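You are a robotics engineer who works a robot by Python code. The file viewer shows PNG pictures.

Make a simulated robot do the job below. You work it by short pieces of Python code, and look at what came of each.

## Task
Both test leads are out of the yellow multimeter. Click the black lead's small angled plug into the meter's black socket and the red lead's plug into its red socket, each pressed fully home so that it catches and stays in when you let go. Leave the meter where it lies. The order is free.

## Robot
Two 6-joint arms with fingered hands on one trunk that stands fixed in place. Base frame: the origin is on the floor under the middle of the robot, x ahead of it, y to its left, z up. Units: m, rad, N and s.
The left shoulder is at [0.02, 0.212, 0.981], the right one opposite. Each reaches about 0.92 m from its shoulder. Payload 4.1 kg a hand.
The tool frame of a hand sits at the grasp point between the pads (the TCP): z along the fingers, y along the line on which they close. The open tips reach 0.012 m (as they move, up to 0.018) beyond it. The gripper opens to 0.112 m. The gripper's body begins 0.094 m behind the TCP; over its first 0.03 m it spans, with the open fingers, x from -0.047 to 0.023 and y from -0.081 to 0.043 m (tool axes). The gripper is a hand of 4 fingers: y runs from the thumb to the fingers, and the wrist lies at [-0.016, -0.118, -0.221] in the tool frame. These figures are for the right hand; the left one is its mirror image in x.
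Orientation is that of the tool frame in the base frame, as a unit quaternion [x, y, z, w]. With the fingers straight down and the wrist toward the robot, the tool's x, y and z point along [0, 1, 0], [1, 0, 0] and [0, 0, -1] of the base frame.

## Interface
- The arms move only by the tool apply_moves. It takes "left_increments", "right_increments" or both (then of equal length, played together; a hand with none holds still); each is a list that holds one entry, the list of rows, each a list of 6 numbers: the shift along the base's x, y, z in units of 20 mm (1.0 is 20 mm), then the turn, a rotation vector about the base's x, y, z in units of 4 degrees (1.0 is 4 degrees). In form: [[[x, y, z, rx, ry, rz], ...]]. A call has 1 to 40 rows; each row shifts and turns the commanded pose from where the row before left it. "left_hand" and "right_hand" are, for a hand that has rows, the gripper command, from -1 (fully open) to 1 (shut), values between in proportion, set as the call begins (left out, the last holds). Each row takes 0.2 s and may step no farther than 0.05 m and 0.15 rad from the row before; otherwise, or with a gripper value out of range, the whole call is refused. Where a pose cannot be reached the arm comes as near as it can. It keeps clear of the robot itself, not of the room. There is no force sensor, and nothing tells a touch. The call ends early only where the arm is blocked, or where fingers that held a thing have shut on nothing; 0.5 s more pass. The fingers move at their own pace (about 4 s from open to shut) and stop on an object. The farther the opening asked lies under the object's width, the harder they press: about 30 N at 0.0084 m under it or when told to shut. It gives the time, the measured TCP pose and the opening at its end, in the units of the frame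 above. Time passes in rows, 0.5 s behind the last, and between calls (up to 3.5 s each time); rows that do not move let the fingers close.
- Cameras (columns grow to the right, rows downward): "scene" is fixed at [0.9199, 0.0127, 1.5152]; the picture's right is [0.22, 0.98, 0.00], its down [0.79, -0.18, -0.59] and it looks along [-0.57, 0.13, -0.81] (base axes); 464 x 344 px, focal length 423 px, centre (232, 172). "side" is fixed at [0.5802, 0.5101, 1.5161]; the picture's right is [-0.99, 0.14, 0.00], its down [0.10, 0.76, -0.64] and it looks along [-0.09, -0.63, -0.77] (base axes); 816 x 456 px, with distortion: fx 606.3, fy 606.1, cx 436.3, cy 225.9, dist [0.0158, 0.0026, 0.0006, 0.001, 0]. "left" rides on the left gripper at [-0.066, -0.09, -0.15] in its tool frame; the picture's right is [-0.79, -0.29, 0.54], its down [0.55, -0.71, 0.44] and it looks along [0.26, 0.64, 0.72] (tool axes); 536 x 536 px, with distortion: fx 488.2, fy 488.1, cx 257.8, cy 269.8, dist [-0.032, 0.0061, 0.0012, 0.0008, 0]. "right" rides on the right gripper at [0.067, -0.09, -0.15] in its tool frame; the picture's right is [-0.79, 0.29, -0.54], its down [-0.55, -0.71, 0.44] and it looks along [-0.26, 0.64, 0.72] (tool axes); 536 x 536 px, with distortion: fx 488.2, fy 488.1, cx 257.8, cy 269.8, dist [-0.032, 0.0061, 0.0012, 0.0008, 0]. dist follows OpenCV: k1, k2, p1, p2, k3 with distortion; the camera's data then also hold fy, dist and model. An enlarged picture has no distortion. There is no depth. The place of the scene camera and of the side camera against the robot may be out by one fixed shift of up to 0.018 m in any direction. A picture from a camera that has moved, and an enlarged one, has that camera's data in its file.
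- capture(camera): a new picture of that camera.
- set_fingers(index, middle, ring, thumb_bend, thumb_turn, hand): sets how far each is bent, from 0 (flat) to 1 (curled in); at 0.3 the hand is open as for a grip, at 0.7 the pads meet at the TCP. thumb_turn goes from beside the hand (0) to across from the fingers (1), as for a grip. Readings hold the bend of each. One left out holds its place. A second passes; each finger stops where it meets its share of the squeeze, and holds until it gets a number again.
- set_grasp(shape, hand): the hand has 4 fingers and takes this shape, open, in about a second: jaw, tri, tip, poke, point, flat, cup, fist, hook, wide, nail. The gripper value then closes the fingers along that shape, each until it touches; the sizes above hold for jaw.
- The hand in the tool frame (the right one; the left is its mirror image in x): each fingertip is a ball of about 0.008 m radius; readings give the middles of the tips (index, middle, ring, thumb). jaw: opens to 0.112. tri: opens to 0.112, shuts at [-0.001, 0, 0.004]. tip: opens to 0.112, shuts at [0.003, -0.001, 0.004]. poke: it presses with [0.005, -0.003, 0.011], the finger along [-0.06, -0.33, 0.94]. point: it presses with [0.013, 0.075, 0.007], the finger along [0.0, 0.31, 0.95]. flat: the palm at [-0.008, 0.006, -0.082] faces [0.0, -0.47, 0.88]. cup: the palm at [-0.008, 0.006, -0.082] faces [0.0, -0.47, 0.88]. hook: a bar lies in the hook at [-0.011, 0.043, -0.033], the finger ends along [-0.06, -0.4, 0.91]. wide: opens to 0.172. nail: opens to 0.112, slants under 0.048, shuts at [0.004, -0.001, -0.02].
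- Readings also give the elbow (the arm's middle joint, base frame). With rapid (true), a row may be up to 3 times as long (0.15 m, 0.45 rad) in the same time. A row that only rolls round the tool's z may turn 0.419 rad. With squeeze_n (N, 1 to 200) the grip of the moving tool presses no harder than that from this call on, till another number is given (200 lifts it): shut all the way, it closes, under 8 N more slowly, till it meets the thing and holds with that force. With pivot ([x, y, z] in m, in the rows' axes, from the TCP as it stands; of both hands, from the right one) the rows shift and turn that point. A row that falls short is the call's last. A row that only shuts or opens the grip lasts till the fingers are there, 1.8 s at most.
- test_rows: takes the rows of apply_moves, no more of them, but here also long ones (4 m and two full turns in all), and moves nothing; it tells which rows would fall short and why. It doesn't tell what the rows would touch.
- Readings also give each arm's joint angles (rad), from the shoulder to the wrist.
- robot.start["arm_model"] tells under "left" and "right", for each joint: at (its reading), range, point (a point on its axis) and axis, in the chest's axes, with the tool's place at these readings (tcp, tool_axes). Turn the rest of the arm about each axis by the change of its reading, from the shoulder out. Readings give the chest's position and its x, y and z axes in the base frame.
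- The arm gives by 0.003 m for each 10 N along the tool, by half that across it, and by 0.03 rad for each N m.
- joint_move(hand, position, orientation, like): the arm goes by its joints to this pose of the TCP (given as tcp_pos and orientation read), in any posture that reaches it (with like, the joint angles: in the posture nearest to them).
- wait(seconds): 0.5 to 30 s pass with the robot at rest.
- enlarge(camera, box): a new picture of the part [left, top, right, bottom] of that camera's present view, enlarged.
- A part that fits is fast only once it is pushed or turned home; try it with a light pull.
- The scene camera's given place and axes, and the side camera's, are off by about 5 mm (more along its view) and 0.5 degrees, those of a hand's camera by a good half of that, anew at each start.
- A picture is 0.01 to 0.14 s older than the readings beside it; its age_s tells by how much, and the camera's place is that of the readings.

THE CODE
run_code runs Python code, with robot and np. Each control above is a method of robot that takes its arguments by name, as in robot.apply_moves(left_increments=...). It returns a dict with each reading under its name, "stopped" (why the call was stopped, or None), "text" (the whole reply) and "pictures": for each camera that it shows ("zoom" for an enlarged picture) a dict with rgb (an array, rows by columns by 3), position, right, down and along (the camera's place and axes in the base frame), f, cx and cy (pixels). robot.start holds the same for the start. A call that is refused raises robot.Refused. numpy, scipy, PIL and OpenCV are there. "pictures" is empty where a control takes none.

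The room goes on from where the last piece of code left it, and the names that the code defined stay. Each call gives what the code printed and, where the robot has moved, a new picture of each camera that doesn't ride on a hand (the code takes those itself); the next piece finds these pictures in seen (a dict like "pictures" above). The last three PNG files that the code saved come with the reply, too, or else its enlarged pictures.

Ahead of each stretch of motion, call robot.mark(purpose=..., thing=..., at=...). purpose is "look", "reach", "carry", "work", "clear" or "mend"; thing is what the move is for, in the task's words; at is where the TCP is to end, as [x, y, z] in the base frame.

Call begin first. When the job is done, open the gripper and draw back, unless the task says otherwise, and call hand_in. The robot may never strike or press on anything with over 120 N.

Request:
begin()

```text
The code runs in /workdir/runs/start0.
time_s: 0.0
left_tcp_pos: [0.4295, 0.3193, 1.0045]
left_orientation: [0.632, 0.775, 0.0, 0.0]
left_grip_width: 0.1115
left_shape: jaw
left_bend: [0.3, 0.3, 0.3, 0.3, 0.97]
left_fingertips: [[-0.0118, 0.0635, 0.004], [0.0107, 0.0638, 0.0041], [0.0335, 0.0637, 0.0007], [-0.0002, -0.0634, 0.0027]]
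left_joint angles: [-0.052, -0.059, 0.0, 2.328, -1.168, 0.471, 1.11]
left_elbow: [0.0334, 0.3378, 1.3322]
right_tcp_pos: [0.5307, -0.1519, 1.0676]
right_orientation: [0.632, 0.775, 0.0, 0.001]
right_grip_width: 0.1113
right_shape: jaw
right_bend: [0.3, 0.3, 0.3, 0.3, 0.97]
right_fingertips: [[0.0121, 0.0634, 0.0041], [-0.0111, 0.0644, 0.0042], [-0.0334, 0.0642, -0.0002], [0.0, -0.0647, 0.0013]]
right_joint angles: [-0.419, 0.26, 0.0, 1.808, -0.688, 0.654, 0.569]
right_elbow: [0.1382, -0.2806, 1.3272]
chest position: [-0.0002, -0.0003, 0.9809]
chest axes: [[1.0, 0.0, 0.0], [0.0, 1.0, 0.0], [0.0, 0.0, 1.0]]
at 0 s; pictures: scene, side
```

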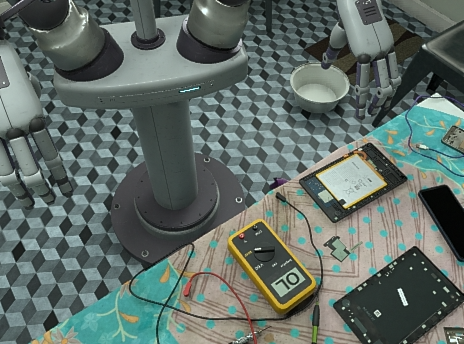

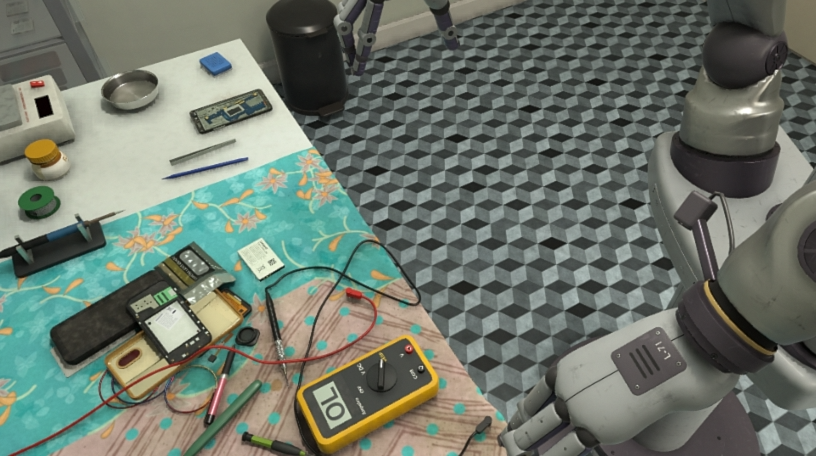

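```python
from PIL import Image
import pprint
print(robot.start.keys())
pprint.pprint(robot.start['arm_model'])
for k,p in robot.start['pictures'].items():
    print(k,{a:b for a,b in p.items() if a!='rgb'})
def sv(p,n,s=1):
    im=Image.fromarray(np.asarray(p['rgb']).astype('uint8'))
    if s!=1: im=im.resize((int(im.width*s),int(im.height*s)),Image.LANCZOS)
    im.save(n)
def ez(cam,box,n,s=1):
    r=robot.enlarge(camera=cam,box=box);p=r['pictures']['zoom'];sv(p,n,s);print(n,p['rgb'].shape,{a:b for a,b in p.items() if a!='rgb'});return p
z1=ez('scene',[120,170,350,344],'a.png')
z2=ez('side',[280,220,530,456],'b.png')
```

```text
dict_keys(['stopped', 'text', 'time_s', 'left_tcp_pos', 'left_orientation', 'left_grip_width', 'left_shape', 'left_bend', 'left_fingertips', 'left_joint angles', 'left_elbow', 'right_tcp_pos', 'right_orientation', 'right_grip_width', 'right_shape', 'right_bend', 'right_fingertips', 'right_joint angles', 'right_elbow', 'chest position', 'chest axes', 'pictures', 'arm_model'])
{'left': {'at': [-0.05306, -0.05917, 0.0, 2.32775, -1.1678, 0.47176, 1.10916],
          'axis': [[0.0, 0.3429, 0.9394],
                   [0.0531, 0.938, -0.3424],
                   [0.0, 0.0, 0.0],
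                   [0.0531, 0.938, -0.3424],
                   [-0.7653, 0.2585, 0.5895],
                   [0.6109, 0.5802, 0.5387],
                   [-0.5895, -0.1208, 0.7987]],
          'point': [[0.02, 0.1566, -0.1514],
                    [0.02, 0.2119, 0.0],
                    [0.0134, 0.2505, 0.1046],
                    [0.0342, 0.3394, 0.3513],
                    [0.1263, 0.3245, 0.3249],
                    [0.3106, 0.3115, 0.2461],
                    [0.3519, 0.3199, 0.1902]],
          'range': [[-2.25147, 2.25147],
                    [-1.46608, 2.05949],
                    [0.0, 0.0],
                    [0.03491, 2.56563],
                    [-2.86234, 2.86234],
                    [-2.00713, 2.00713],
                    [-3.00197, 3.00197]],
          'slides': [False, False, False, False, False, False, False],
          'tcp': [0.4297, 0.319, 0.0247],
          'tool_axes': [[-0.2011, 0.9796, -0.0002],
                        [0.9796, 0.2011, -0.0001],
                        [-0.0001, -0.0002, -1.0]]},
 'right': {'at': [-0.41888, 0.26005, 0.0, 1.80799, -0.68749, 0.6538, 0.56863],
           'axis': [[0.0, 0.3429, -0.9394],
                    [-0.4067, 0.8582, 0.3133],
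                    [0.0, 0.0, 0.0],
                    [-0.4067, 0.8582, 0.3133],
                    [0.8029, 0.4994, -0.3255],
                    [-0.5909, 0.7388, -0.3241],
                    [0.5895, 0.1212, -0.7986]],
           'point': [[0.02, -0.1566, -0.1514],
                     [0.02, -0.2119, 0.0],
                     [0.0462, -0.2379, 0.1054],
                     [0.1395, -0.2821, 0.3474],
                     [0.2275, -0.2415, 0.3505],
                     [0.4178, -0.1924, 0.3087],
                     [0.4591, -0.1839, 0.2527]],
           'range': [[-2.25147, 2.25147],
                     [-1.46608, 2.05949],
                     [0.0, 0.0],
                     [0.03491, 2.56563],
                     [-2.86234, 2.86234],
                     [-2.00713, 2.00713],
                     [-3.00197, 3.00197]],
           'slides': [False, False, False, False, False, False, False],
           'tcp': [0.5303, -0.1524, 0.0873],
           'tool_axes': [[-0.2013, 0.9795, 0.0],
                         [0.9795, 0.2013, 0.0],
                         [0.0, 0.0, -1.0]]}}
scene {'position': array([0.9199, 0.0127, 1.5152]), 'right': array([0.2165, 0.9763, 0.    ]), 'down': array([ 0.7899, -0.1752, -0.5877]), 'along': array([-0.5738,  0.1273, -0.8091]), 'f': 423.0, 'cx': 232.0, 'cy': 172.0, 'age_s': 0.095}
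right {'position': array([ 0.4296, -0.1048,  1.219 ]), 'right': array([ 0.4403, -0.7184,  0.5384]), 'down': array([-0.5849, -0.6845, -0.435 ]), 'along': array([ 0.6811, -0.1233, -0.7217]), 'f': 488.2, 'cx': 257.8, 'cy': 269.8, 'fy': 488.1, 'dist': array([-0.032 ,  0.0061,  0.0012,  0.0008,  0.    ]), 'model': 'radial', 'age_s': 0.019}
left {'position': array([0.356 , 0.2353, 1.1546]), 'right': array([-0.1209, -0.8339, -0.5384]), 'down': array([-0.8073,  0.3983, -0.4355]), 'along': array([ 0.5776,  0.382 , -0.7214]), 'f': 488.2, 'cx': 257.8, 'cy': 269.8, 'fy': 488.1, 'dist': array([-0.032 ,  0.0061,  0.0012,  0.0008,  0.    ]), 'model': 'radial', 'age_s': 0.023}
side {'position': array([0.5802, 0.5101, 1.5161]), 'right': array([-0.9906,  0.1366,  0.    ]), 'down': array([ 0.105 ,  0.7613, -0.6398]), 'along': array([-0.0874, -0.6339, -0.7685]), 'f': 606.3, 'cx': 436.3, 'cy': 225.9, 'fy': 606.1, 'dist': array([0.0158, 0.0026, 0.0006, 0.001 , 0.    ]), 'model': 'radial', 'age_s': 0.114}
a.png (344, 464, 3) {'position': array([0.9199, 0.0127, 1.5152]), 'right': array([0.2165, 0.9763, 0.    ]), 'down': array([ 0.7899, -0.1752, -0.5877]), 'along': array([-0.5738,  0.1273, -0.8091]), 'f': 836.2, 'cx': 226.1, 'cy': 4.0, 'age_s': 0.095}
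b.png (453, 816, 3) {'position': array([0.5802, 0.5101, 1.5161]), 'right': array([-0.9906,  0.1366,  0.    ]), 'down': array([ 0.105 ,  0.7613, -0.6398]), 'along': array([-0.0874, -0.6339, -0.7685]), 'f': 1165.6, 'cx': 468.1, 'cy': 11.3, 'age_s': 0.114}
at 0 s; pictures: a.png, b.png
```

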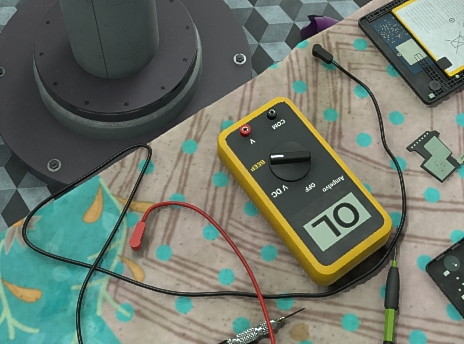

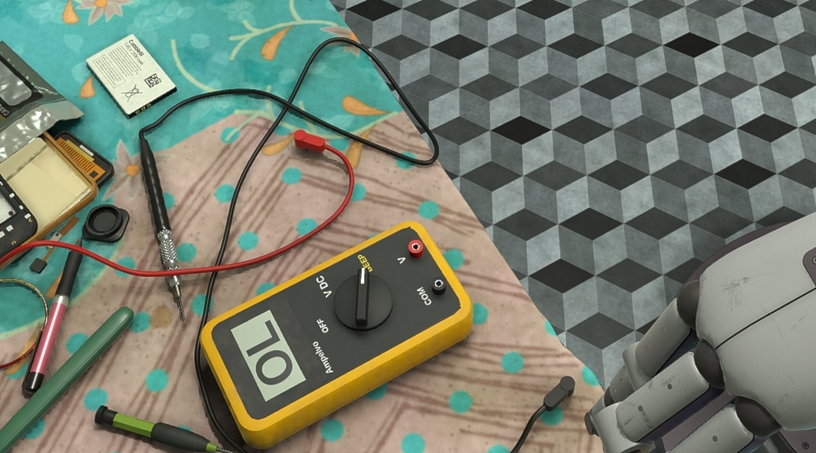

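```python
zr_side=ez('side',[325,275,385,315],'a.png')
zb_side=ez('side',[450,405,510,445],'b.png')
zs_side=ez('side',[380,335,450,385],'c.png')
```

```text
a.png (453, 816, 3) {'position': array([0.5802, 0.5101, 1.5161]), 'right': array([-0.9906,  0.1366,  0.    ]), 'down': array([ 0.105 ,  0.7613, -0.6398]), 'along': array([-0.0874, -0.6339, -0.7685]), 'f': 6848.3, 'cx': 1326.1, 'cy': -554.2, 'age_s': 0.114}
b.png (453, 816, 3) {'position': array([0.5802, 0.5101, 1.5161]), 'right': array([-0.9906,  0.1366,  0.    ]), 'down': array([ 0.105 ,  0.7613, -0.6398]), 'along': array([-0.0874, -0.6339, -0.7685]), 'f': 6892.0, 'cx': -86.6, 'cy': -2032.1, 'age_s': 0.114}
c.png (453, 816, 3) {'position': array([0.5802, 0.5101, 1.5161]), 'right': array([-0.9906,  0.1366,  0.    ]), 'down': array([ 0.105 ,  0.7613, -0.6398]), 'along': array([-0.0874, -0.6339, -0.7685]), 'f': 5499.6, 'cx': 601.1, 'cy': -989.1, 'age_s': 0.114}
at 0 s; pictures: a.png, b.png, c.png
```

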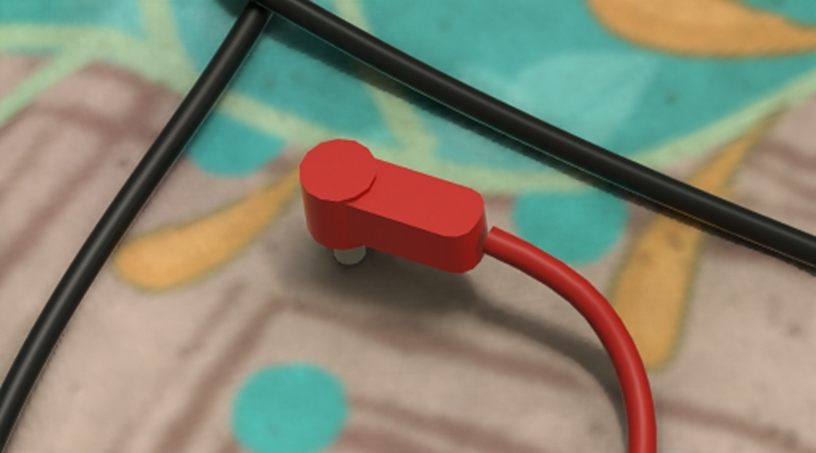

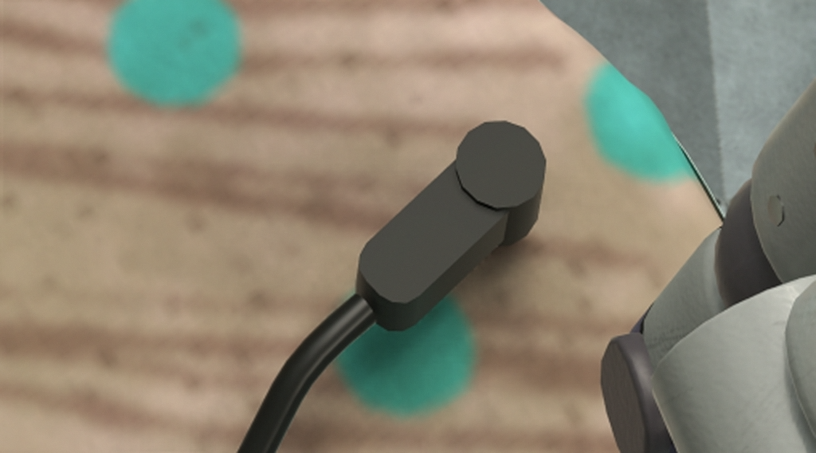

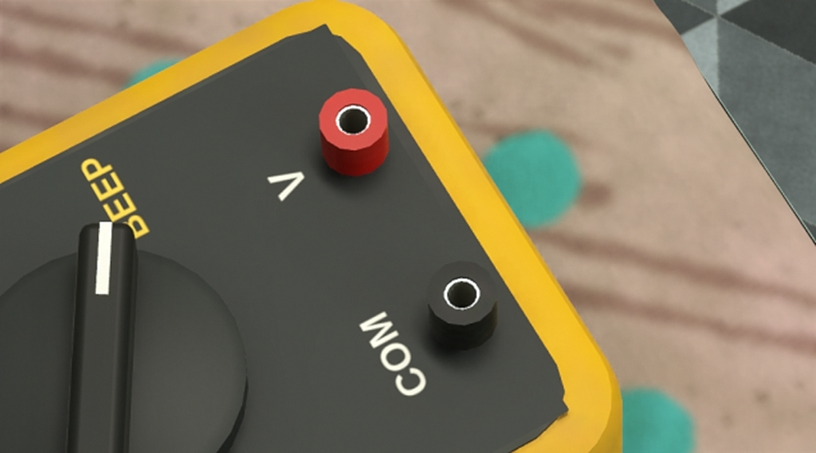

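```python
zr_sc=ez('scene',[165,268,215,308],'a.png',2)
zb_sc=ez('scene',[258,178,308,218],'b.png',2)
zs_sc=ez('scene',[225,212,275,252],'c.png',2)
```

```text
a.png (344, 464, 3) {'position': array([0.9199, 0.0127, 1.5152]), 'right': array([0.2165, 0.9763, 0.    ]), 'down': array([ 0.7899, -0.1752, -0.5877]), 'along': array([-0.5738,  0.1273, -0.8091]), 'f': 3637.7, 'cx': 593.2, 'cy': -825.6, 'age_s': 0.095}
b.png (344, 464, 3) {'position': array([0.9199, 0.0127, 1.5152]), 'right': array([0.2165, 0.9763, 0.    ]), 'down': array([ 0.7899, -0.1752, -0.5877]), 'along': array([-0.5738,  0.1273, -0.8091]), 'f': 3637.7, 'cx': -206.6, 'cy': -51.6, 'age_s': 0.095}
c.png (344, 464, 3) {'position': array([0.9199, 0.0127, 1.5152]), 'right': array([0.2165, 0.9763, 0.    ]), 'down': array([ 0.7899, -0.1752, -0.5877]), 'along': array([-0.5738,  0.1273, -0.8091]), 'f': 3637.7, 'cx': 77.2, 'cy': -344.0, 'age_s': 0.095}
at 0 s; pictures: a.png, b.png, c.png
```

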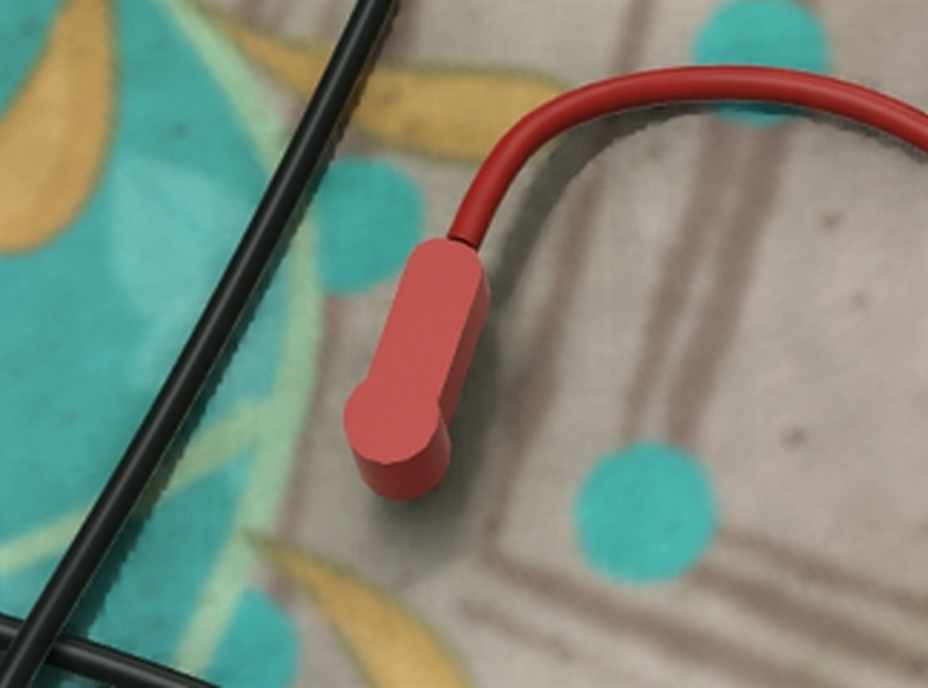

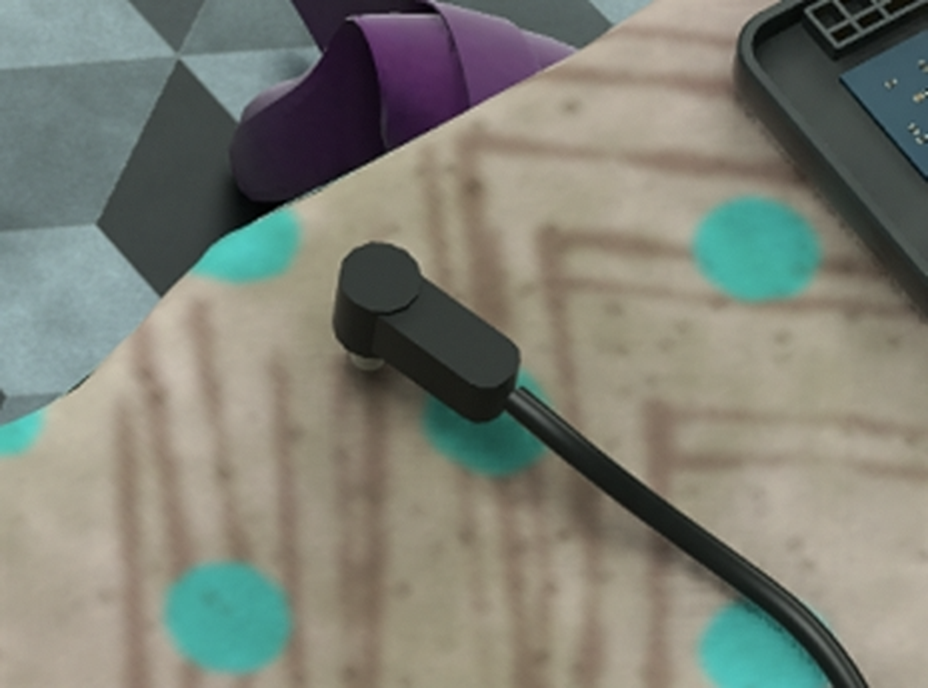

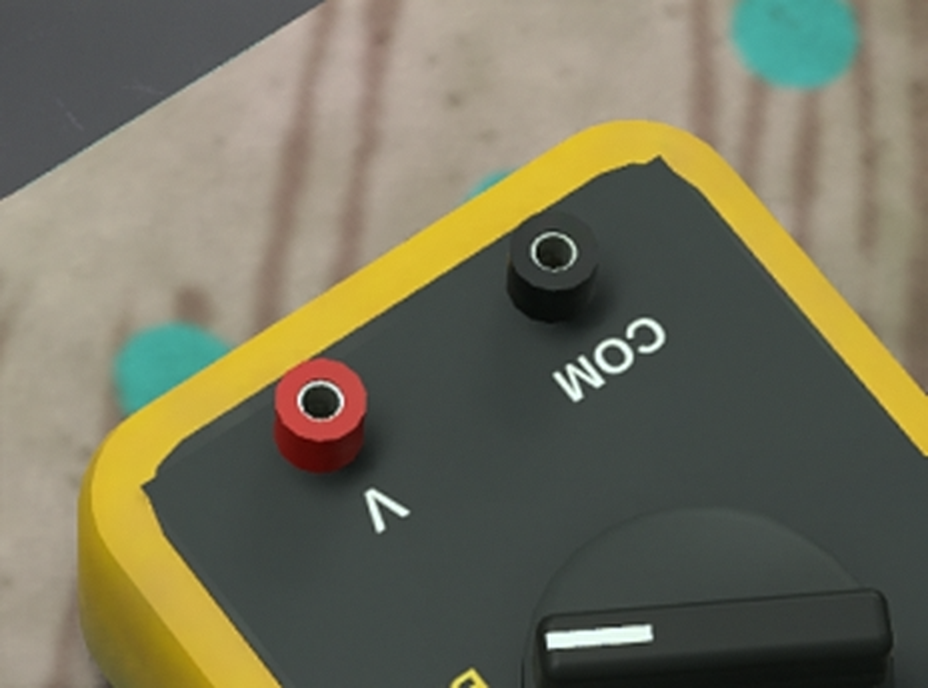

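```python
pl0=robot.capture(camera='left')['pictures']['left'];sv(pl0,'a.png',2)
pr0=robot.capture(camera='right')['pictures']['right'];sv(pr0,'b.png',2)
```

```text
at 0 s; pictures: a.png, b.png
```

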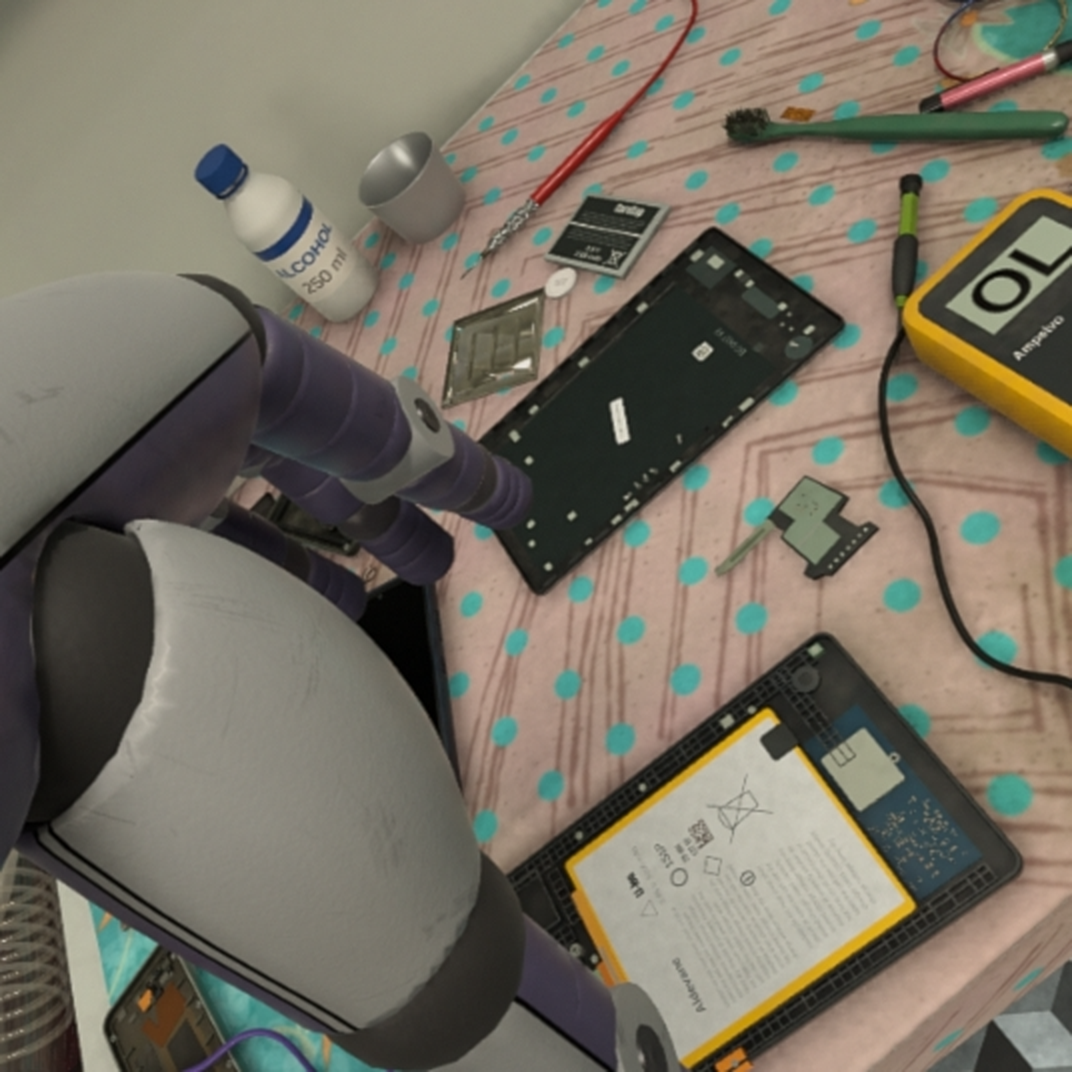

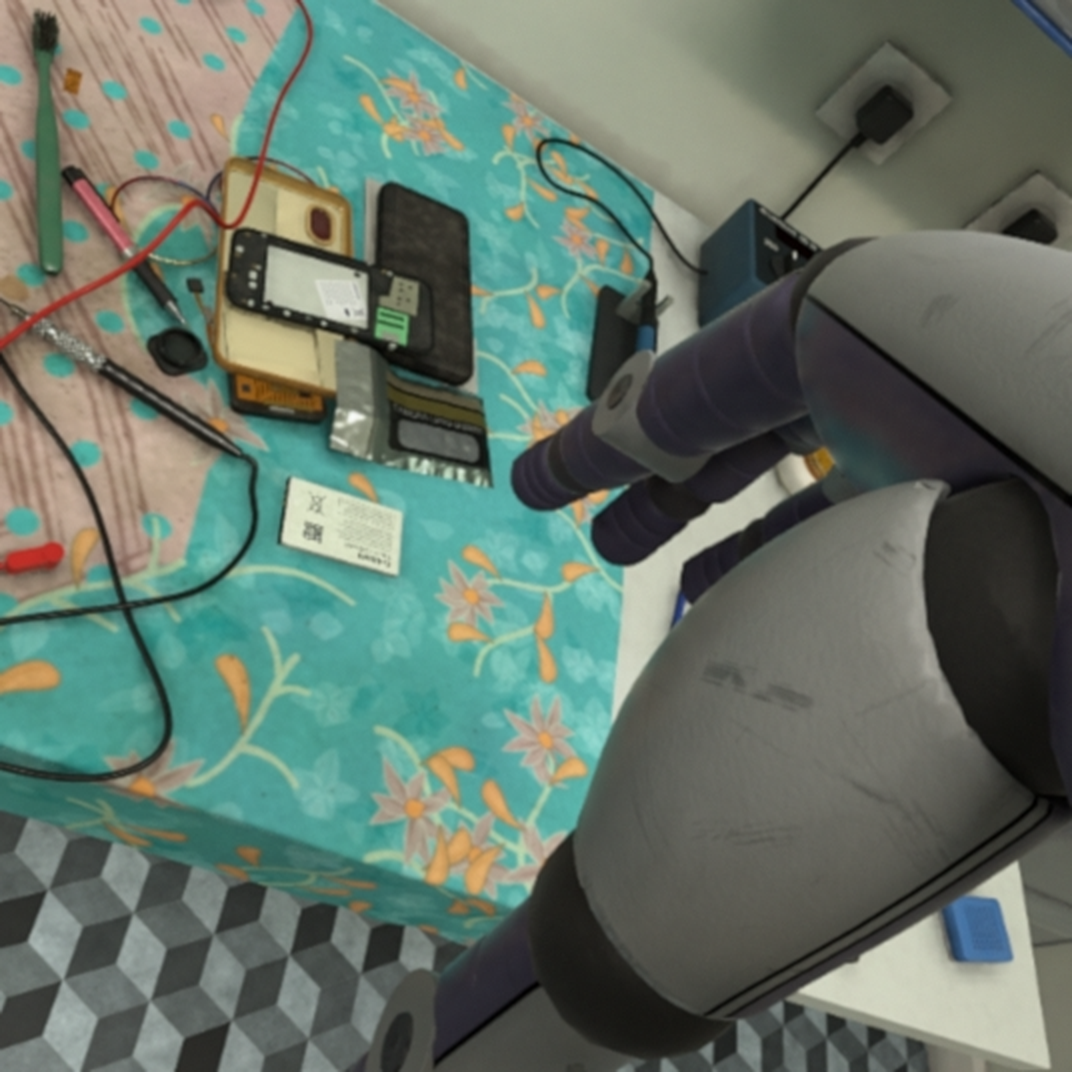

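```python
import cv2
from scipy.spatial.transform import Rotation as Rot
np.set_printoptions(precision=4,suppress=True,linewidth=150)
def camR(p):
    M=np.array([p['right'],p['down'],p['along']]).T
    u,s,vt=np.linalg.svd(M);return u@vt
def nrm(p,u,v):
    K=np.array([[p['f'],0,p['cx']],[0,p.get('fy',p['f']),p['cy']],[0,0,1]])
    d=np.array(p.get('dist',np.zeros(5)),float)
    return cv2.undistortPoints(np.array([[[u,v]]],float),K,d)[0,0]
def ray(p,u,v):
    x,y=nrm(p,u,v);d=camR(p)@np.array([x,y,1]);return np.array(p['position']),d/np.linalg.norm(d)
def proj(p,X):
    X=np.atleast_2d(X).astype(float);c=(X-p['position'])@camR(p)
    K=np.array([[p['f'],0,p['cx']],[0,p.get('fy',p['f']),p['cy']],[0,0,1]])
    d=np.array(p.get('dist',np.zeros(5)),float)
    return cv2.projectPoints(c,np.zeros(3),np.zeros(3),K,d)[0][:,0].squeeze()
def tri(*rs):
    A=np.zeros((3,3));b=np.zeros(3)
    for o,d in rs:
        M=np.eye(3)-np.outer(d,d);A+=M;b+=M@o
    X=np.linalg.solve(A,b)
    return X,[round(float(np.linalg.norm(np.cross(X-o,d))),4) for o,d in rs]
def onz(r,z):
    o,d=r;return o+d*(z-o[2])/d[2]
print('red top',tri(ray(zr_side,338,170),ray(zr_sc,392/2,419/2)))
print('red tail',tri(ray(zr_side,491,238),ray(zr_sc,462/2,242/2)))
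print('blk top',tri(ray(zb_side,501,164),ray(zb_sc,380/2,278/2)))
print('blk tail',tri(ray(zb_side,367,305),ray(zb_sc,515/2,398/2)))
print('red sock',tri(ray(zs_side,353,120),ray(zs_sc,321/2,400/2)))
print('blk sock',tri(ray(zs_side,462,293),ray(zs_sc,554/2,251/2)))
print('dot near red',tri(ray(zr_side,290,410),ray(zr_sc,647/2,511/2)))
print('dot near blk',tri(ray(zb_side,175,45),ray(zb_sc,228/2,617/2)))
print('dot under blk',tri(ray(zb_side,406,351),ray(zb_sc,490/2,420/2)))
print('red top w/ right',tri(ray(zr_side,338,170),ray(zr_sc,392/2,419/2),ray(pr0,52/2,553/2)))
```

```text
red top (array([ 0.6371, -0.0075,  0.7651]), [0.0039, 0.0039])
red tail (array([0.6179, 0.0028, 0.7608]), [0.0041, 0.0041])
blk top (array([0.4702, 0.2147, 0.7664]), [0.004, 0.004])
blk tail (array([0.4876, 0.227 , 0.762 ]), [0.0038, 0.0038])
red sock (array([0.5597, 0.1143, 0.7911]), [0.0039, 0.0039])
blk sock (array([0.5472, 0.1441, 0.7911]), [0.0039, 0.0039])
dot near red (array([0.6463, 0.0171, 0.7474]), [0.004, 0.004])
dot near blk (array([0.5022, 0.1881, 0.7477]), [0.0042, 0.0042])
dot under blk (array([0.4822, 0.2273, 0.7479]), [0.0042, 0.0042])
red top w/ right (array([ 0.6387, -0.0073,  0.7681]), [0.0041, 0.0043, 0.0025])
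at 0 s; pictures: none, as the robot has not moved
```

```python
import time
def zoom(cam,box):
    return robot.enlarge(camera=cam,box=[int(round(b)) for b in box])['pictures']['zoom']
S0=robot.start
def pose(r,h):
    return np.array(r[h+'_tcp_pos']),Rot.from_quat(r[h+'_orientation']).as_matrix()
def tipsW(r,h):
    p,R=pose(r,h);return p+np.array(r[h+'_fingertips'])@R.T
for h in ('left','right'):
    for c in ('scene','side',h):
        print(h,c,proj(S0['pictures'][c],tipsW(S0,h)).round(1).tolist())
t=time.time()
a=zoom('scene',[0,150,90,215]);sv(a,'a.png',2)
b=zoom('side',[320,0,480,85]);sv(b,'b.png')
c=zoom('right',[230,180,370,320]);sv(c,'c.png',2)
print(time.time()-t)
print(repr(S0['right_tcp_pos']),repr(S0['right_orientation']))
```

```text
left scene [[357.9, 118.9], [369.3, 115.1], [381.2, 109.5], [323.8, 69.7]]
left side [[505.3, 430.7], [515.8, 455.9], [528.0, 481.3], [641.5, 395.9]]
left left [[247.3, 247.1], [209.6, 273.7], [168.8, 297.1], [330.6, 557.5]]
right scene [[68.0, 195.4], [49.6, 202.4], [29.9, 206.6], [40.8, 128.0]]
right side [[357.8, 68.7], [352.4, 58.4], [347.8, 45.7], [451.5, 41.7]]
right right [[264.9, 245.8], [304.1, 272.2], [345.3, 294.2], [182.3, 558.3]]
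2.945631742477417
[0.5307, -0.1519, 1.0676] [0.632, 0.775, 0.0, 0.001]
at 0 s; pictures: a.png, b.png, c.png
```

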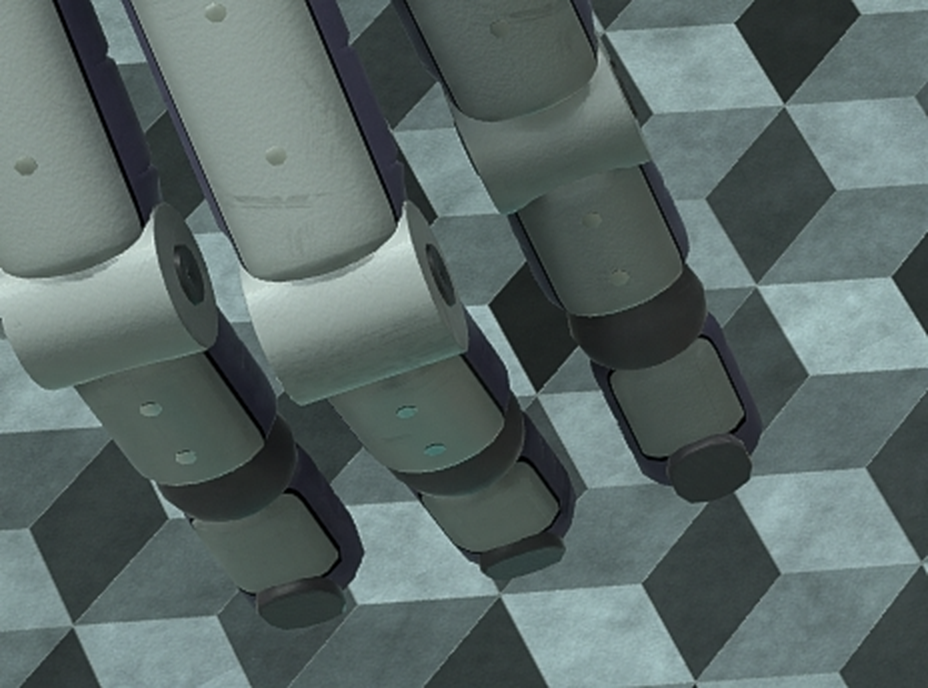

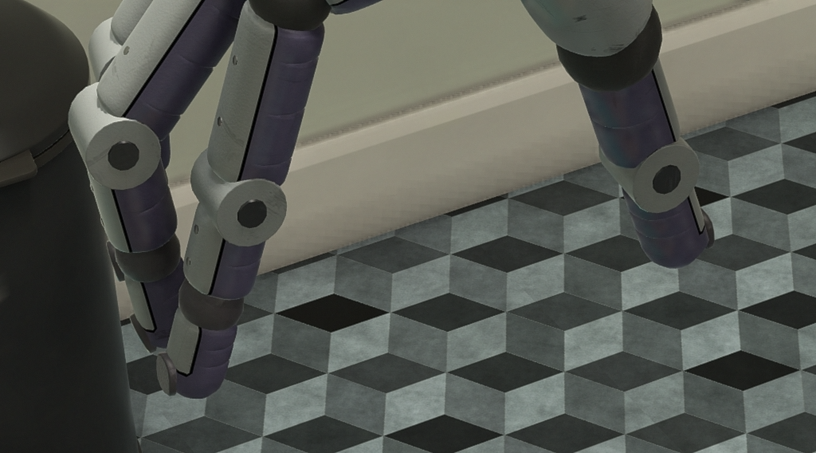

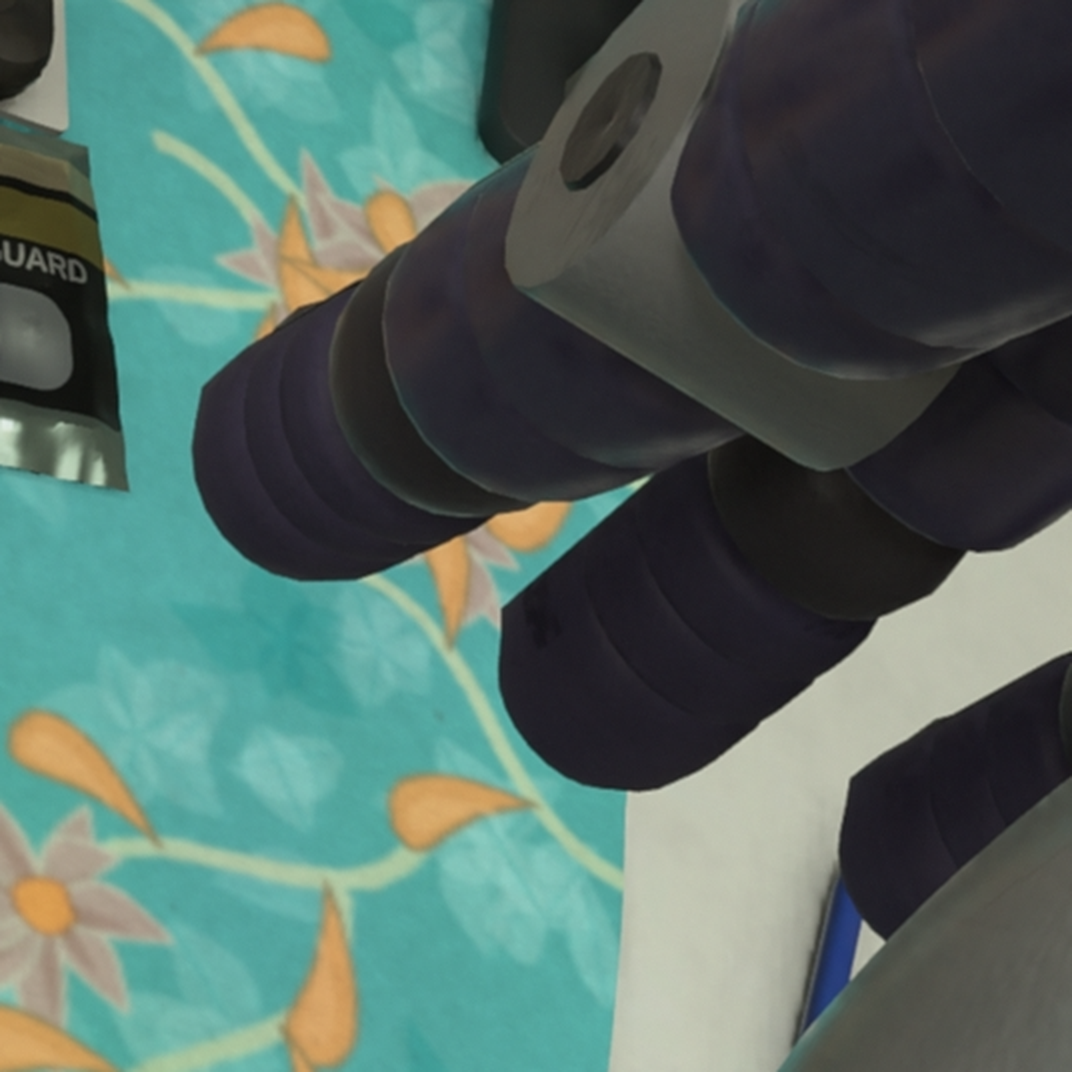

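```python
SZ={'scene':(464,344),'side':(816,456),'left':(536,536),'right':(536,536)}
def tiles(cam,box,nx,ny):
    out=[];l,t,r,b=box
    for i in range(nx):
        for j in range(ny):
            out.append(zoom(cam,[l+(r-l)*i/nx,t+(b-t)*j/ny,l+(r-l)*(i+1)/nx,t+(b-t)*(j+1)/ny]))
    return out
V={}
V['scene']=dict(cam='scene',t=tiles('scene',[40,110,464,344],4,3))
V['side']=dict(cam='side',t=tiles('side',[0,150,540,456],3,3))
V['L0']=dict(cam='left',t=tiles('left',[180,0,536,536],2,3))
V['R0']=dict(cam='right',t=tiles('right',[0,0,320,480],2,3))
X0,X1,Y0,Y1,RES=0.38,0.98,-0.25,0.45,0.0004
gx,gy=np.meshgrid(np.arange(X0,X1,RES),np.arange(Y0,Y1,RES),indexing='ij')
def ortho(ts,z,pos=None,R=None):
    G=np.stack([gx,gy,np.full_like(gx,z)],-1)
    out=np.zeros(gx.shape+(3,),np.uint8);m=np.zeros(gx.shape,bool)
    c=(G-(ts[0]['position'] if pos is None else pos))@(camR(ts[0]) if R is None else R)
    x=c[...,0]/c[...,2];y=c[...,1]/c[...,2]
    for p in ts:
        u=(x*p['f']+p['cx']-.5).astype('f4');v=(y*p['f']+p['cy']-.5).astype('f4')
        H,W=p['rgb'].shape[:2]
        k=(u>=-.6)&(u<=W-.4)&(v>=-.6)&(v<=H-.4)&(c[...,2]>0)
        im=cv2.remap(np.asarray(p['rgb']).astype('uint8'),u,v,cv2.INTER_LINEAR,borderMode=cv2.BORDER_REPLICATE)
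        out[k]=im[k];m|=k
    return out,m
O={k:ortho(v['t'],0.75) for k,v in V.items()}
im=np.vstack([np.hstack([O['scene'][0],O['side'][0]]),np.hstack([O['R0'][0],O['L0'][0]])])
Image.fromarray(im).resize((1750,1500),Image.LANCZOS).save('a.png')
```

```text
at 0 s; pictures: a.png
```

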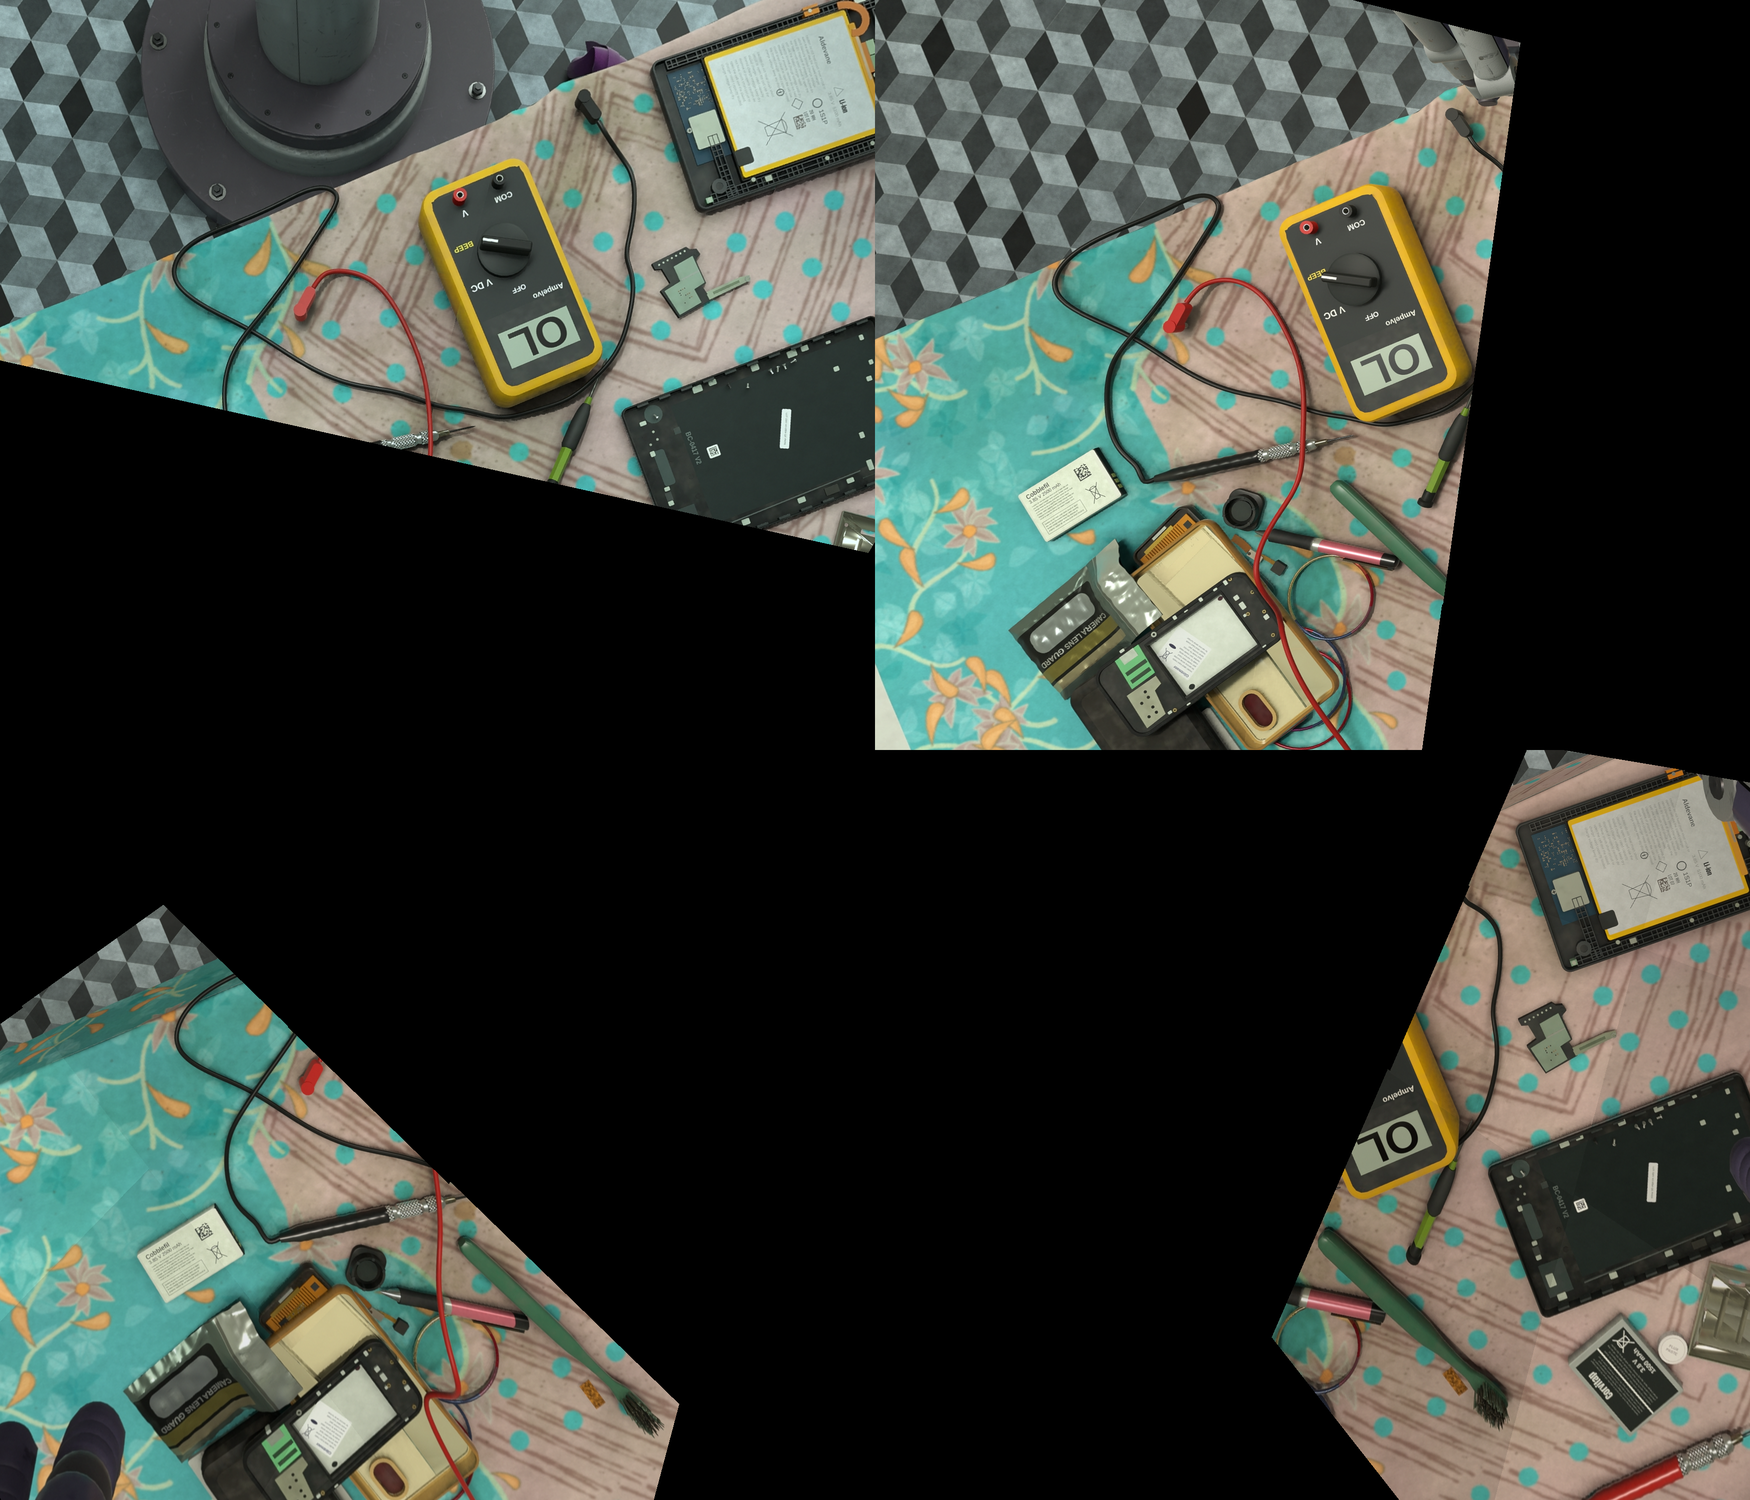

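```python
from scipy.optimize import least_squares
import itertools
def feat(im):
    lab=cv2.cvtColor(im,cv2.COLOR_RGB2LAB).astype('f4')
    f=cv2.GaussianBlur(lab,(0,0),1.2)-cv2.GaussianBlur(lab,(0,0),12)
    return f
def cloth(im,m):
    hsv=cv2.cvtColor(cv2.GaussianBlur(im,(0,0),1),cv2.COLOR_RGB2HSV)
    bad=(hsv[...,2]<85)|((hsv[...,1]>165)&((hsv[...,0]<35)|(hsv[...,0]>165)))|~m
    bad|=gx<(0.552-0.42*gy+0.008)
    for poly in ([[405,185],[535,140],[620,370],[490,430]],[[635,55],[875,-20],[875,180],[690,230]],[[125,470],[225,430],[265,500],[330,490],[480,690],[440,750],[100,750]],[[635,240],[760,240],[760,330],[635,330]],[[610,400],[875,300],[875,750],[640,750]],[[440,480],[480,470],[660,670],[620,700]],[[370,520],[540,540],[540,590],[370,560]],[[360,430],[490,415],[490,465],[360,480]]):
        t=np.zeros(m.shape,np.uint8);cv2.fillPoly(t,[np.array(poly)*2],1);bad|=t>0
    return ~bad
def subpix(r):
    _,mx,_,(j,i)=cv2.minMaxLoc(r)
    if i in(0,r.shape[0]-1) or j in(0,r.shape[1]-1):return None
    g=np.array([r[i+1,j]-r[i-1,j],r[i,j+1]-r[i,j-1]])/2
    h=(r[i+1,j+1]+r[i-1,j-1]-r[i+1,j-1]-r[i-1,j+1])/4
    H=np.array([[r[i+1,j]+r[i-1,j]-2*mx,h],[h,r[i,j+1]+r[i,j-1]-2*mx]])
    e=np.linalg.eigvalsh(-H)
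    if e[0]<=0 or e[0]/e[1]<0.2:return None
    return np.array([i,j])-np.linalg.solve(H,g),mx
ZO=0.75
def match(a,b,h=26,s=60,step=22):
    A,B=feat(O[a][0]),feat(O[b][0])
    k=np.ones((2*h+5,2*h+5),np.uint8)
    ma=cv2.erode(cloth(*O[a]).astype('uint8'),k);mb=cv2.erode(cloth(*O[b]).astype('uint8'),k)
    out=[]
    for i in range(h+s,A.shape[0]-h-s-1,step):
        for j in range(h+s,A.shape[1]-h-s-1,step):
            if not ma[i,j] or not O[b][1][i,j]:continue
            r=cv2.matchTemplate(B[i-h-s:i+h+s+1,j-h-s:j+h+s+1],A[i-h:i+h+1,j-h:j+h+1],cv2.TM_CCOEFF_NORMED)
            q=subpix(r)
            if q is None or q[1]<0.88:continue
            ii,jj=q[0]-s+[i,j]
            if not mb[int(ii),int(jj)]:continue
            out.append([X0+i*RES,Y0+j*RES,ZO,X0+ii*RES,Y0+jj*RES,ZO])
    out=np.array(out).reshape(-1,6)
    pa,pb=V[a]['t'][0],V[b]['t'][0]
    return (out[:,:3]-pa['position'])@camR(pa),(out[:,3:]-pb['position'])@camR(pb),out
M={}
for a,b in itertools.combinations(V,2):
    M[a,b]=match(a,b);o=M[a,b][2]
    print(a,b,len(o),np.median(o[:,3:]-o[:,:3],0) if len(o) else '')
```

```text
scene side 82 [0.0056 0.0073 0.    ]
scene L0 24 [ 0.002  -0.0069  0.    ]
scene R0 49 [0.0093 0.0014 0.    ]
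side L0 15 [-0.0031 -0.0109  0.    ]
side R0 233 [ 0.0045 -0.009   0.    ]
L0 R0 17 [0.0107 0.0088 0.    ]
at 0 s; pictures: none, as the robot has not moved
```

```python
CAMS=['scene','side','left','right']
CAL={c:np.zeros(6) for c in CAMS}
def cor(p,cam,cal=None,ex=None):
    d=(cal or CAL)[cam].copy()
    if ex is not None:d=d+ex
    R=camR(p);q=dict(p)
    q['position']=p['position']+R@d[:3];R2=R@Rot.from_rotvec(d[3:]).as_matrix()
    q['right'],q['down'],q['along']=R2.T
    return q
KN=[]  # (cam,pic,uv,X,sigma)
KN.append(('scene',a if isinstance(a,dict) else None,None,None,None));KN=[]
za=zoom('scene',[0,150,90,215]);zb=zoom('side',[320,0,480,85]);zc=zoom('right',[230,180,370,320]);zd=zoom('left',[150,180,290,320])
PT=[[('side',zr_side,338.5,170.5),('scene',zr_sc,196.2,209.7)],[('side',zb_side,501.5,164.5),('scene',zb_sc,190.2,139.2)],[('side',zs_side,353.5,120.5),('scene',zs_sc,160.7,200.2)],[('side',zs_side,462.5,293.5),('scene',zs_sc,277.2,125.7)]]
def BA():
    global CAL,ZT,EX
    hv=[k for k in V if V[k]['cam'] in('left','right')]
    def un(x):
        return {c:x[6*i:6*i+6] for i,c in enumerate(CAMS)},x[24:27],x[27],{k:x[28+6*i:34+6*i] for i,k in enumerate(hv)}
    def parts(x):
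        cal,sh,zt,ex=un(x);pr=[]
        for c in('scene','side'):
            R=camR(V[c]['t'][0]);pr+=list((cal[c][:3]-R.T@sh)/[.003,.003,.006])+list(cal[c][3:]/.006)
        for c in('left','right'):pr+=list(cal[c][:3]/[.002,.002,.003])+list(cal[c][3:]/.004)
        pr+=list(sh/.008)
        for k in hv:pr+=list(ex[k][:3]/.0005)+list(ex[k][3:]/.0015)
        C={k:cor(V[k]['t'][0],V[k]['cam'],cal,ex.get(k)) for k in V}
        rs={}
        for (a,b),(ca,cb,_) in M.items():
            if len(ca)==0:continue
            P=[]
            for k,c in((a,ca),(b,cb)):
                d=c@camR(C[k]).T;o=C[k]['position'];P.append(o+d*((zt-o[2])/d[:,2])[:,None])
            rs[a,b]=(P[0]-P[1])[:,:2]
        for cam,p,uv,X,sg in KN:
            o,d=ray(cor(p,cam,cal),*uv);pr+=list(np.cross(X-o,d)/sg)
        for obs in PT:
            rr=[ray(cor(p,c,cal),u,v) for c,p,u,v in obs];X=tri(*rr)[0]
            for o,d in rr:pr+=list(np.cross(X-o,d)/.0003)
        return np.array(pr),rs
    def f(x,rob):
        pr,rs=parts(x);r=np.vstack(list(rs.values()))/.0003
        if rob:
            n=np.linalg.norm(r,axis=1,keepdims=True)+1e-9;r=r*np.sqrt(np.log1p(n**2))/n
        return np.r_[pr,r.ravel()]
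    x=np.zeros(28+6*len(hv));x[27]=.75
    x=least_squares(f,x,args=(0,),x_scale=.003,loss='soft_l1',f_scale=3).x
    s=least_squares(f,x,args=(1,),x_scale=.003);x=s.x
    CAL,sh,ZT,EX=un(x);pr,rs=parts(x)
    sd=np.sqrt(np.diag(np.linalg.inv(s.jac.T@s.jac)))
    for i,c in enumerate(CAMS):print(c,CAL[c],sd[6*i:6*i+6])
    print('shift',sh,'table',ZT,sd[27],'prior chi2',(pr**2).sum(),len(pr));print(EX)
    print({k:(len(v),round(float(np.median(np.linalg.norm(v,axis=1))*1e3),2)) for k,v in rs.items()})
BA()
from PIL import ImageDraw
def balls(p,cam,Xs,r=.008,s=1):
    q=cor(p,cam);im=Image.fromarray(np.asarray(p['rgb']).astype('uint8'));im=im.resize((im.width*s,im.height*s),Image.LANCZOS)
    im=im.point(lambda v:255*(v/255)**.7);d=ImageDraw.Draw(im)
    for X in Xs:
        v=X-q['position'];v/=np.linalg.norm(v);e1=np.cross(v,[0.3,0.2,1]);e1/=np.linalg.norm(e1);e2=np.cross(v,e1)
        t=np.linspace(0,2*np.pi,40);uv=proj(q,X+r*(np.outer(np.cos(t),e1)+np.outer(np.sin(t),e2)))*s
        d.line([tuple(x) for x in uv],fill=(255,255,0))
    return im
def hcat(ims,n):
    W=sum(i.width for i in ims);H=max(i.height for i in ims);o=Image.new('RGB',(W,H));x=0
    for i in ims:o.paste(i,(x,0));x+=i.width
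    o.save(n)
hcat([balls(za,'scene',tipsW(S0,'right'),s=2),balls(zb,'side',tipsW(S0,'right'))],'a.png')
hcat([balls(zc,'right',tipsW(S0,'right')),balls(zd,'left',tipsW(S0,'left'))],'b.png')
for obs in PT:print(tri(*[ray(cor(p,c),u,v) for c,p,u,v in obs]))
```

```text
scene [-0.0057 -0.0041  0.0099 -0.0032  0.004  -0.0042] [0.0024 0.0029 0.0037 0.0022 0.002  0.0021]
side [ 0.0041 -0.0057  0.0128  0.0056 -0.0016 -0.0006] [0.0023 0.0023 0.0037 0.001  0.0017 0.0018]
left [-0.0027 -0.0018 -0.0027  0.0008 -0.0012  0.0027] [0.0017 0.0016 0.0021 0.002  0.0021 0.0021]
right [-0.0014  0.0022  0.0038  0.0001 -0.0058  0.0003] [0.0017 0.0016 0.0021 0.0019 0.0019 0.002 ]
shift [-0.0062 -0.006  -0.0021] table 0.7601947664469728 0.0033780893212985398 prior chi2 18.037125279860966 63
{'L0': array([-0.0002, -0.0001, -0.0001,  0.0001, -0.0002,  0.0004]), 'R0': array([-0.0001,  0.0001,  0.0001,  0.    , -0.0008,  0.    ])}
{('scene', 'side'): (82, 0.33), ('scene', 'L0'): (24, 0.09), ('scene', 'R0'): (49, 0.63), ('side', 'L0'): (15, 0.13), ('side', 'R0'): (233, 0.29), ('L0', 'R0'): (17, 0.17)}
(array([ 0.6339, -0.0095,  0.7776]), [0.0002, 0.0002])
(array([0.4704, 0.2076, 0.7782]), [0.0001, 0.0001])
(array([0.5579, 0.1095, 0.8023]), [0.0, 0.0])
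(array([0.5456, 0.1386, 0.8023]), [0.0, 0.0])
at 0 s; pictures: a.png, b.png
```

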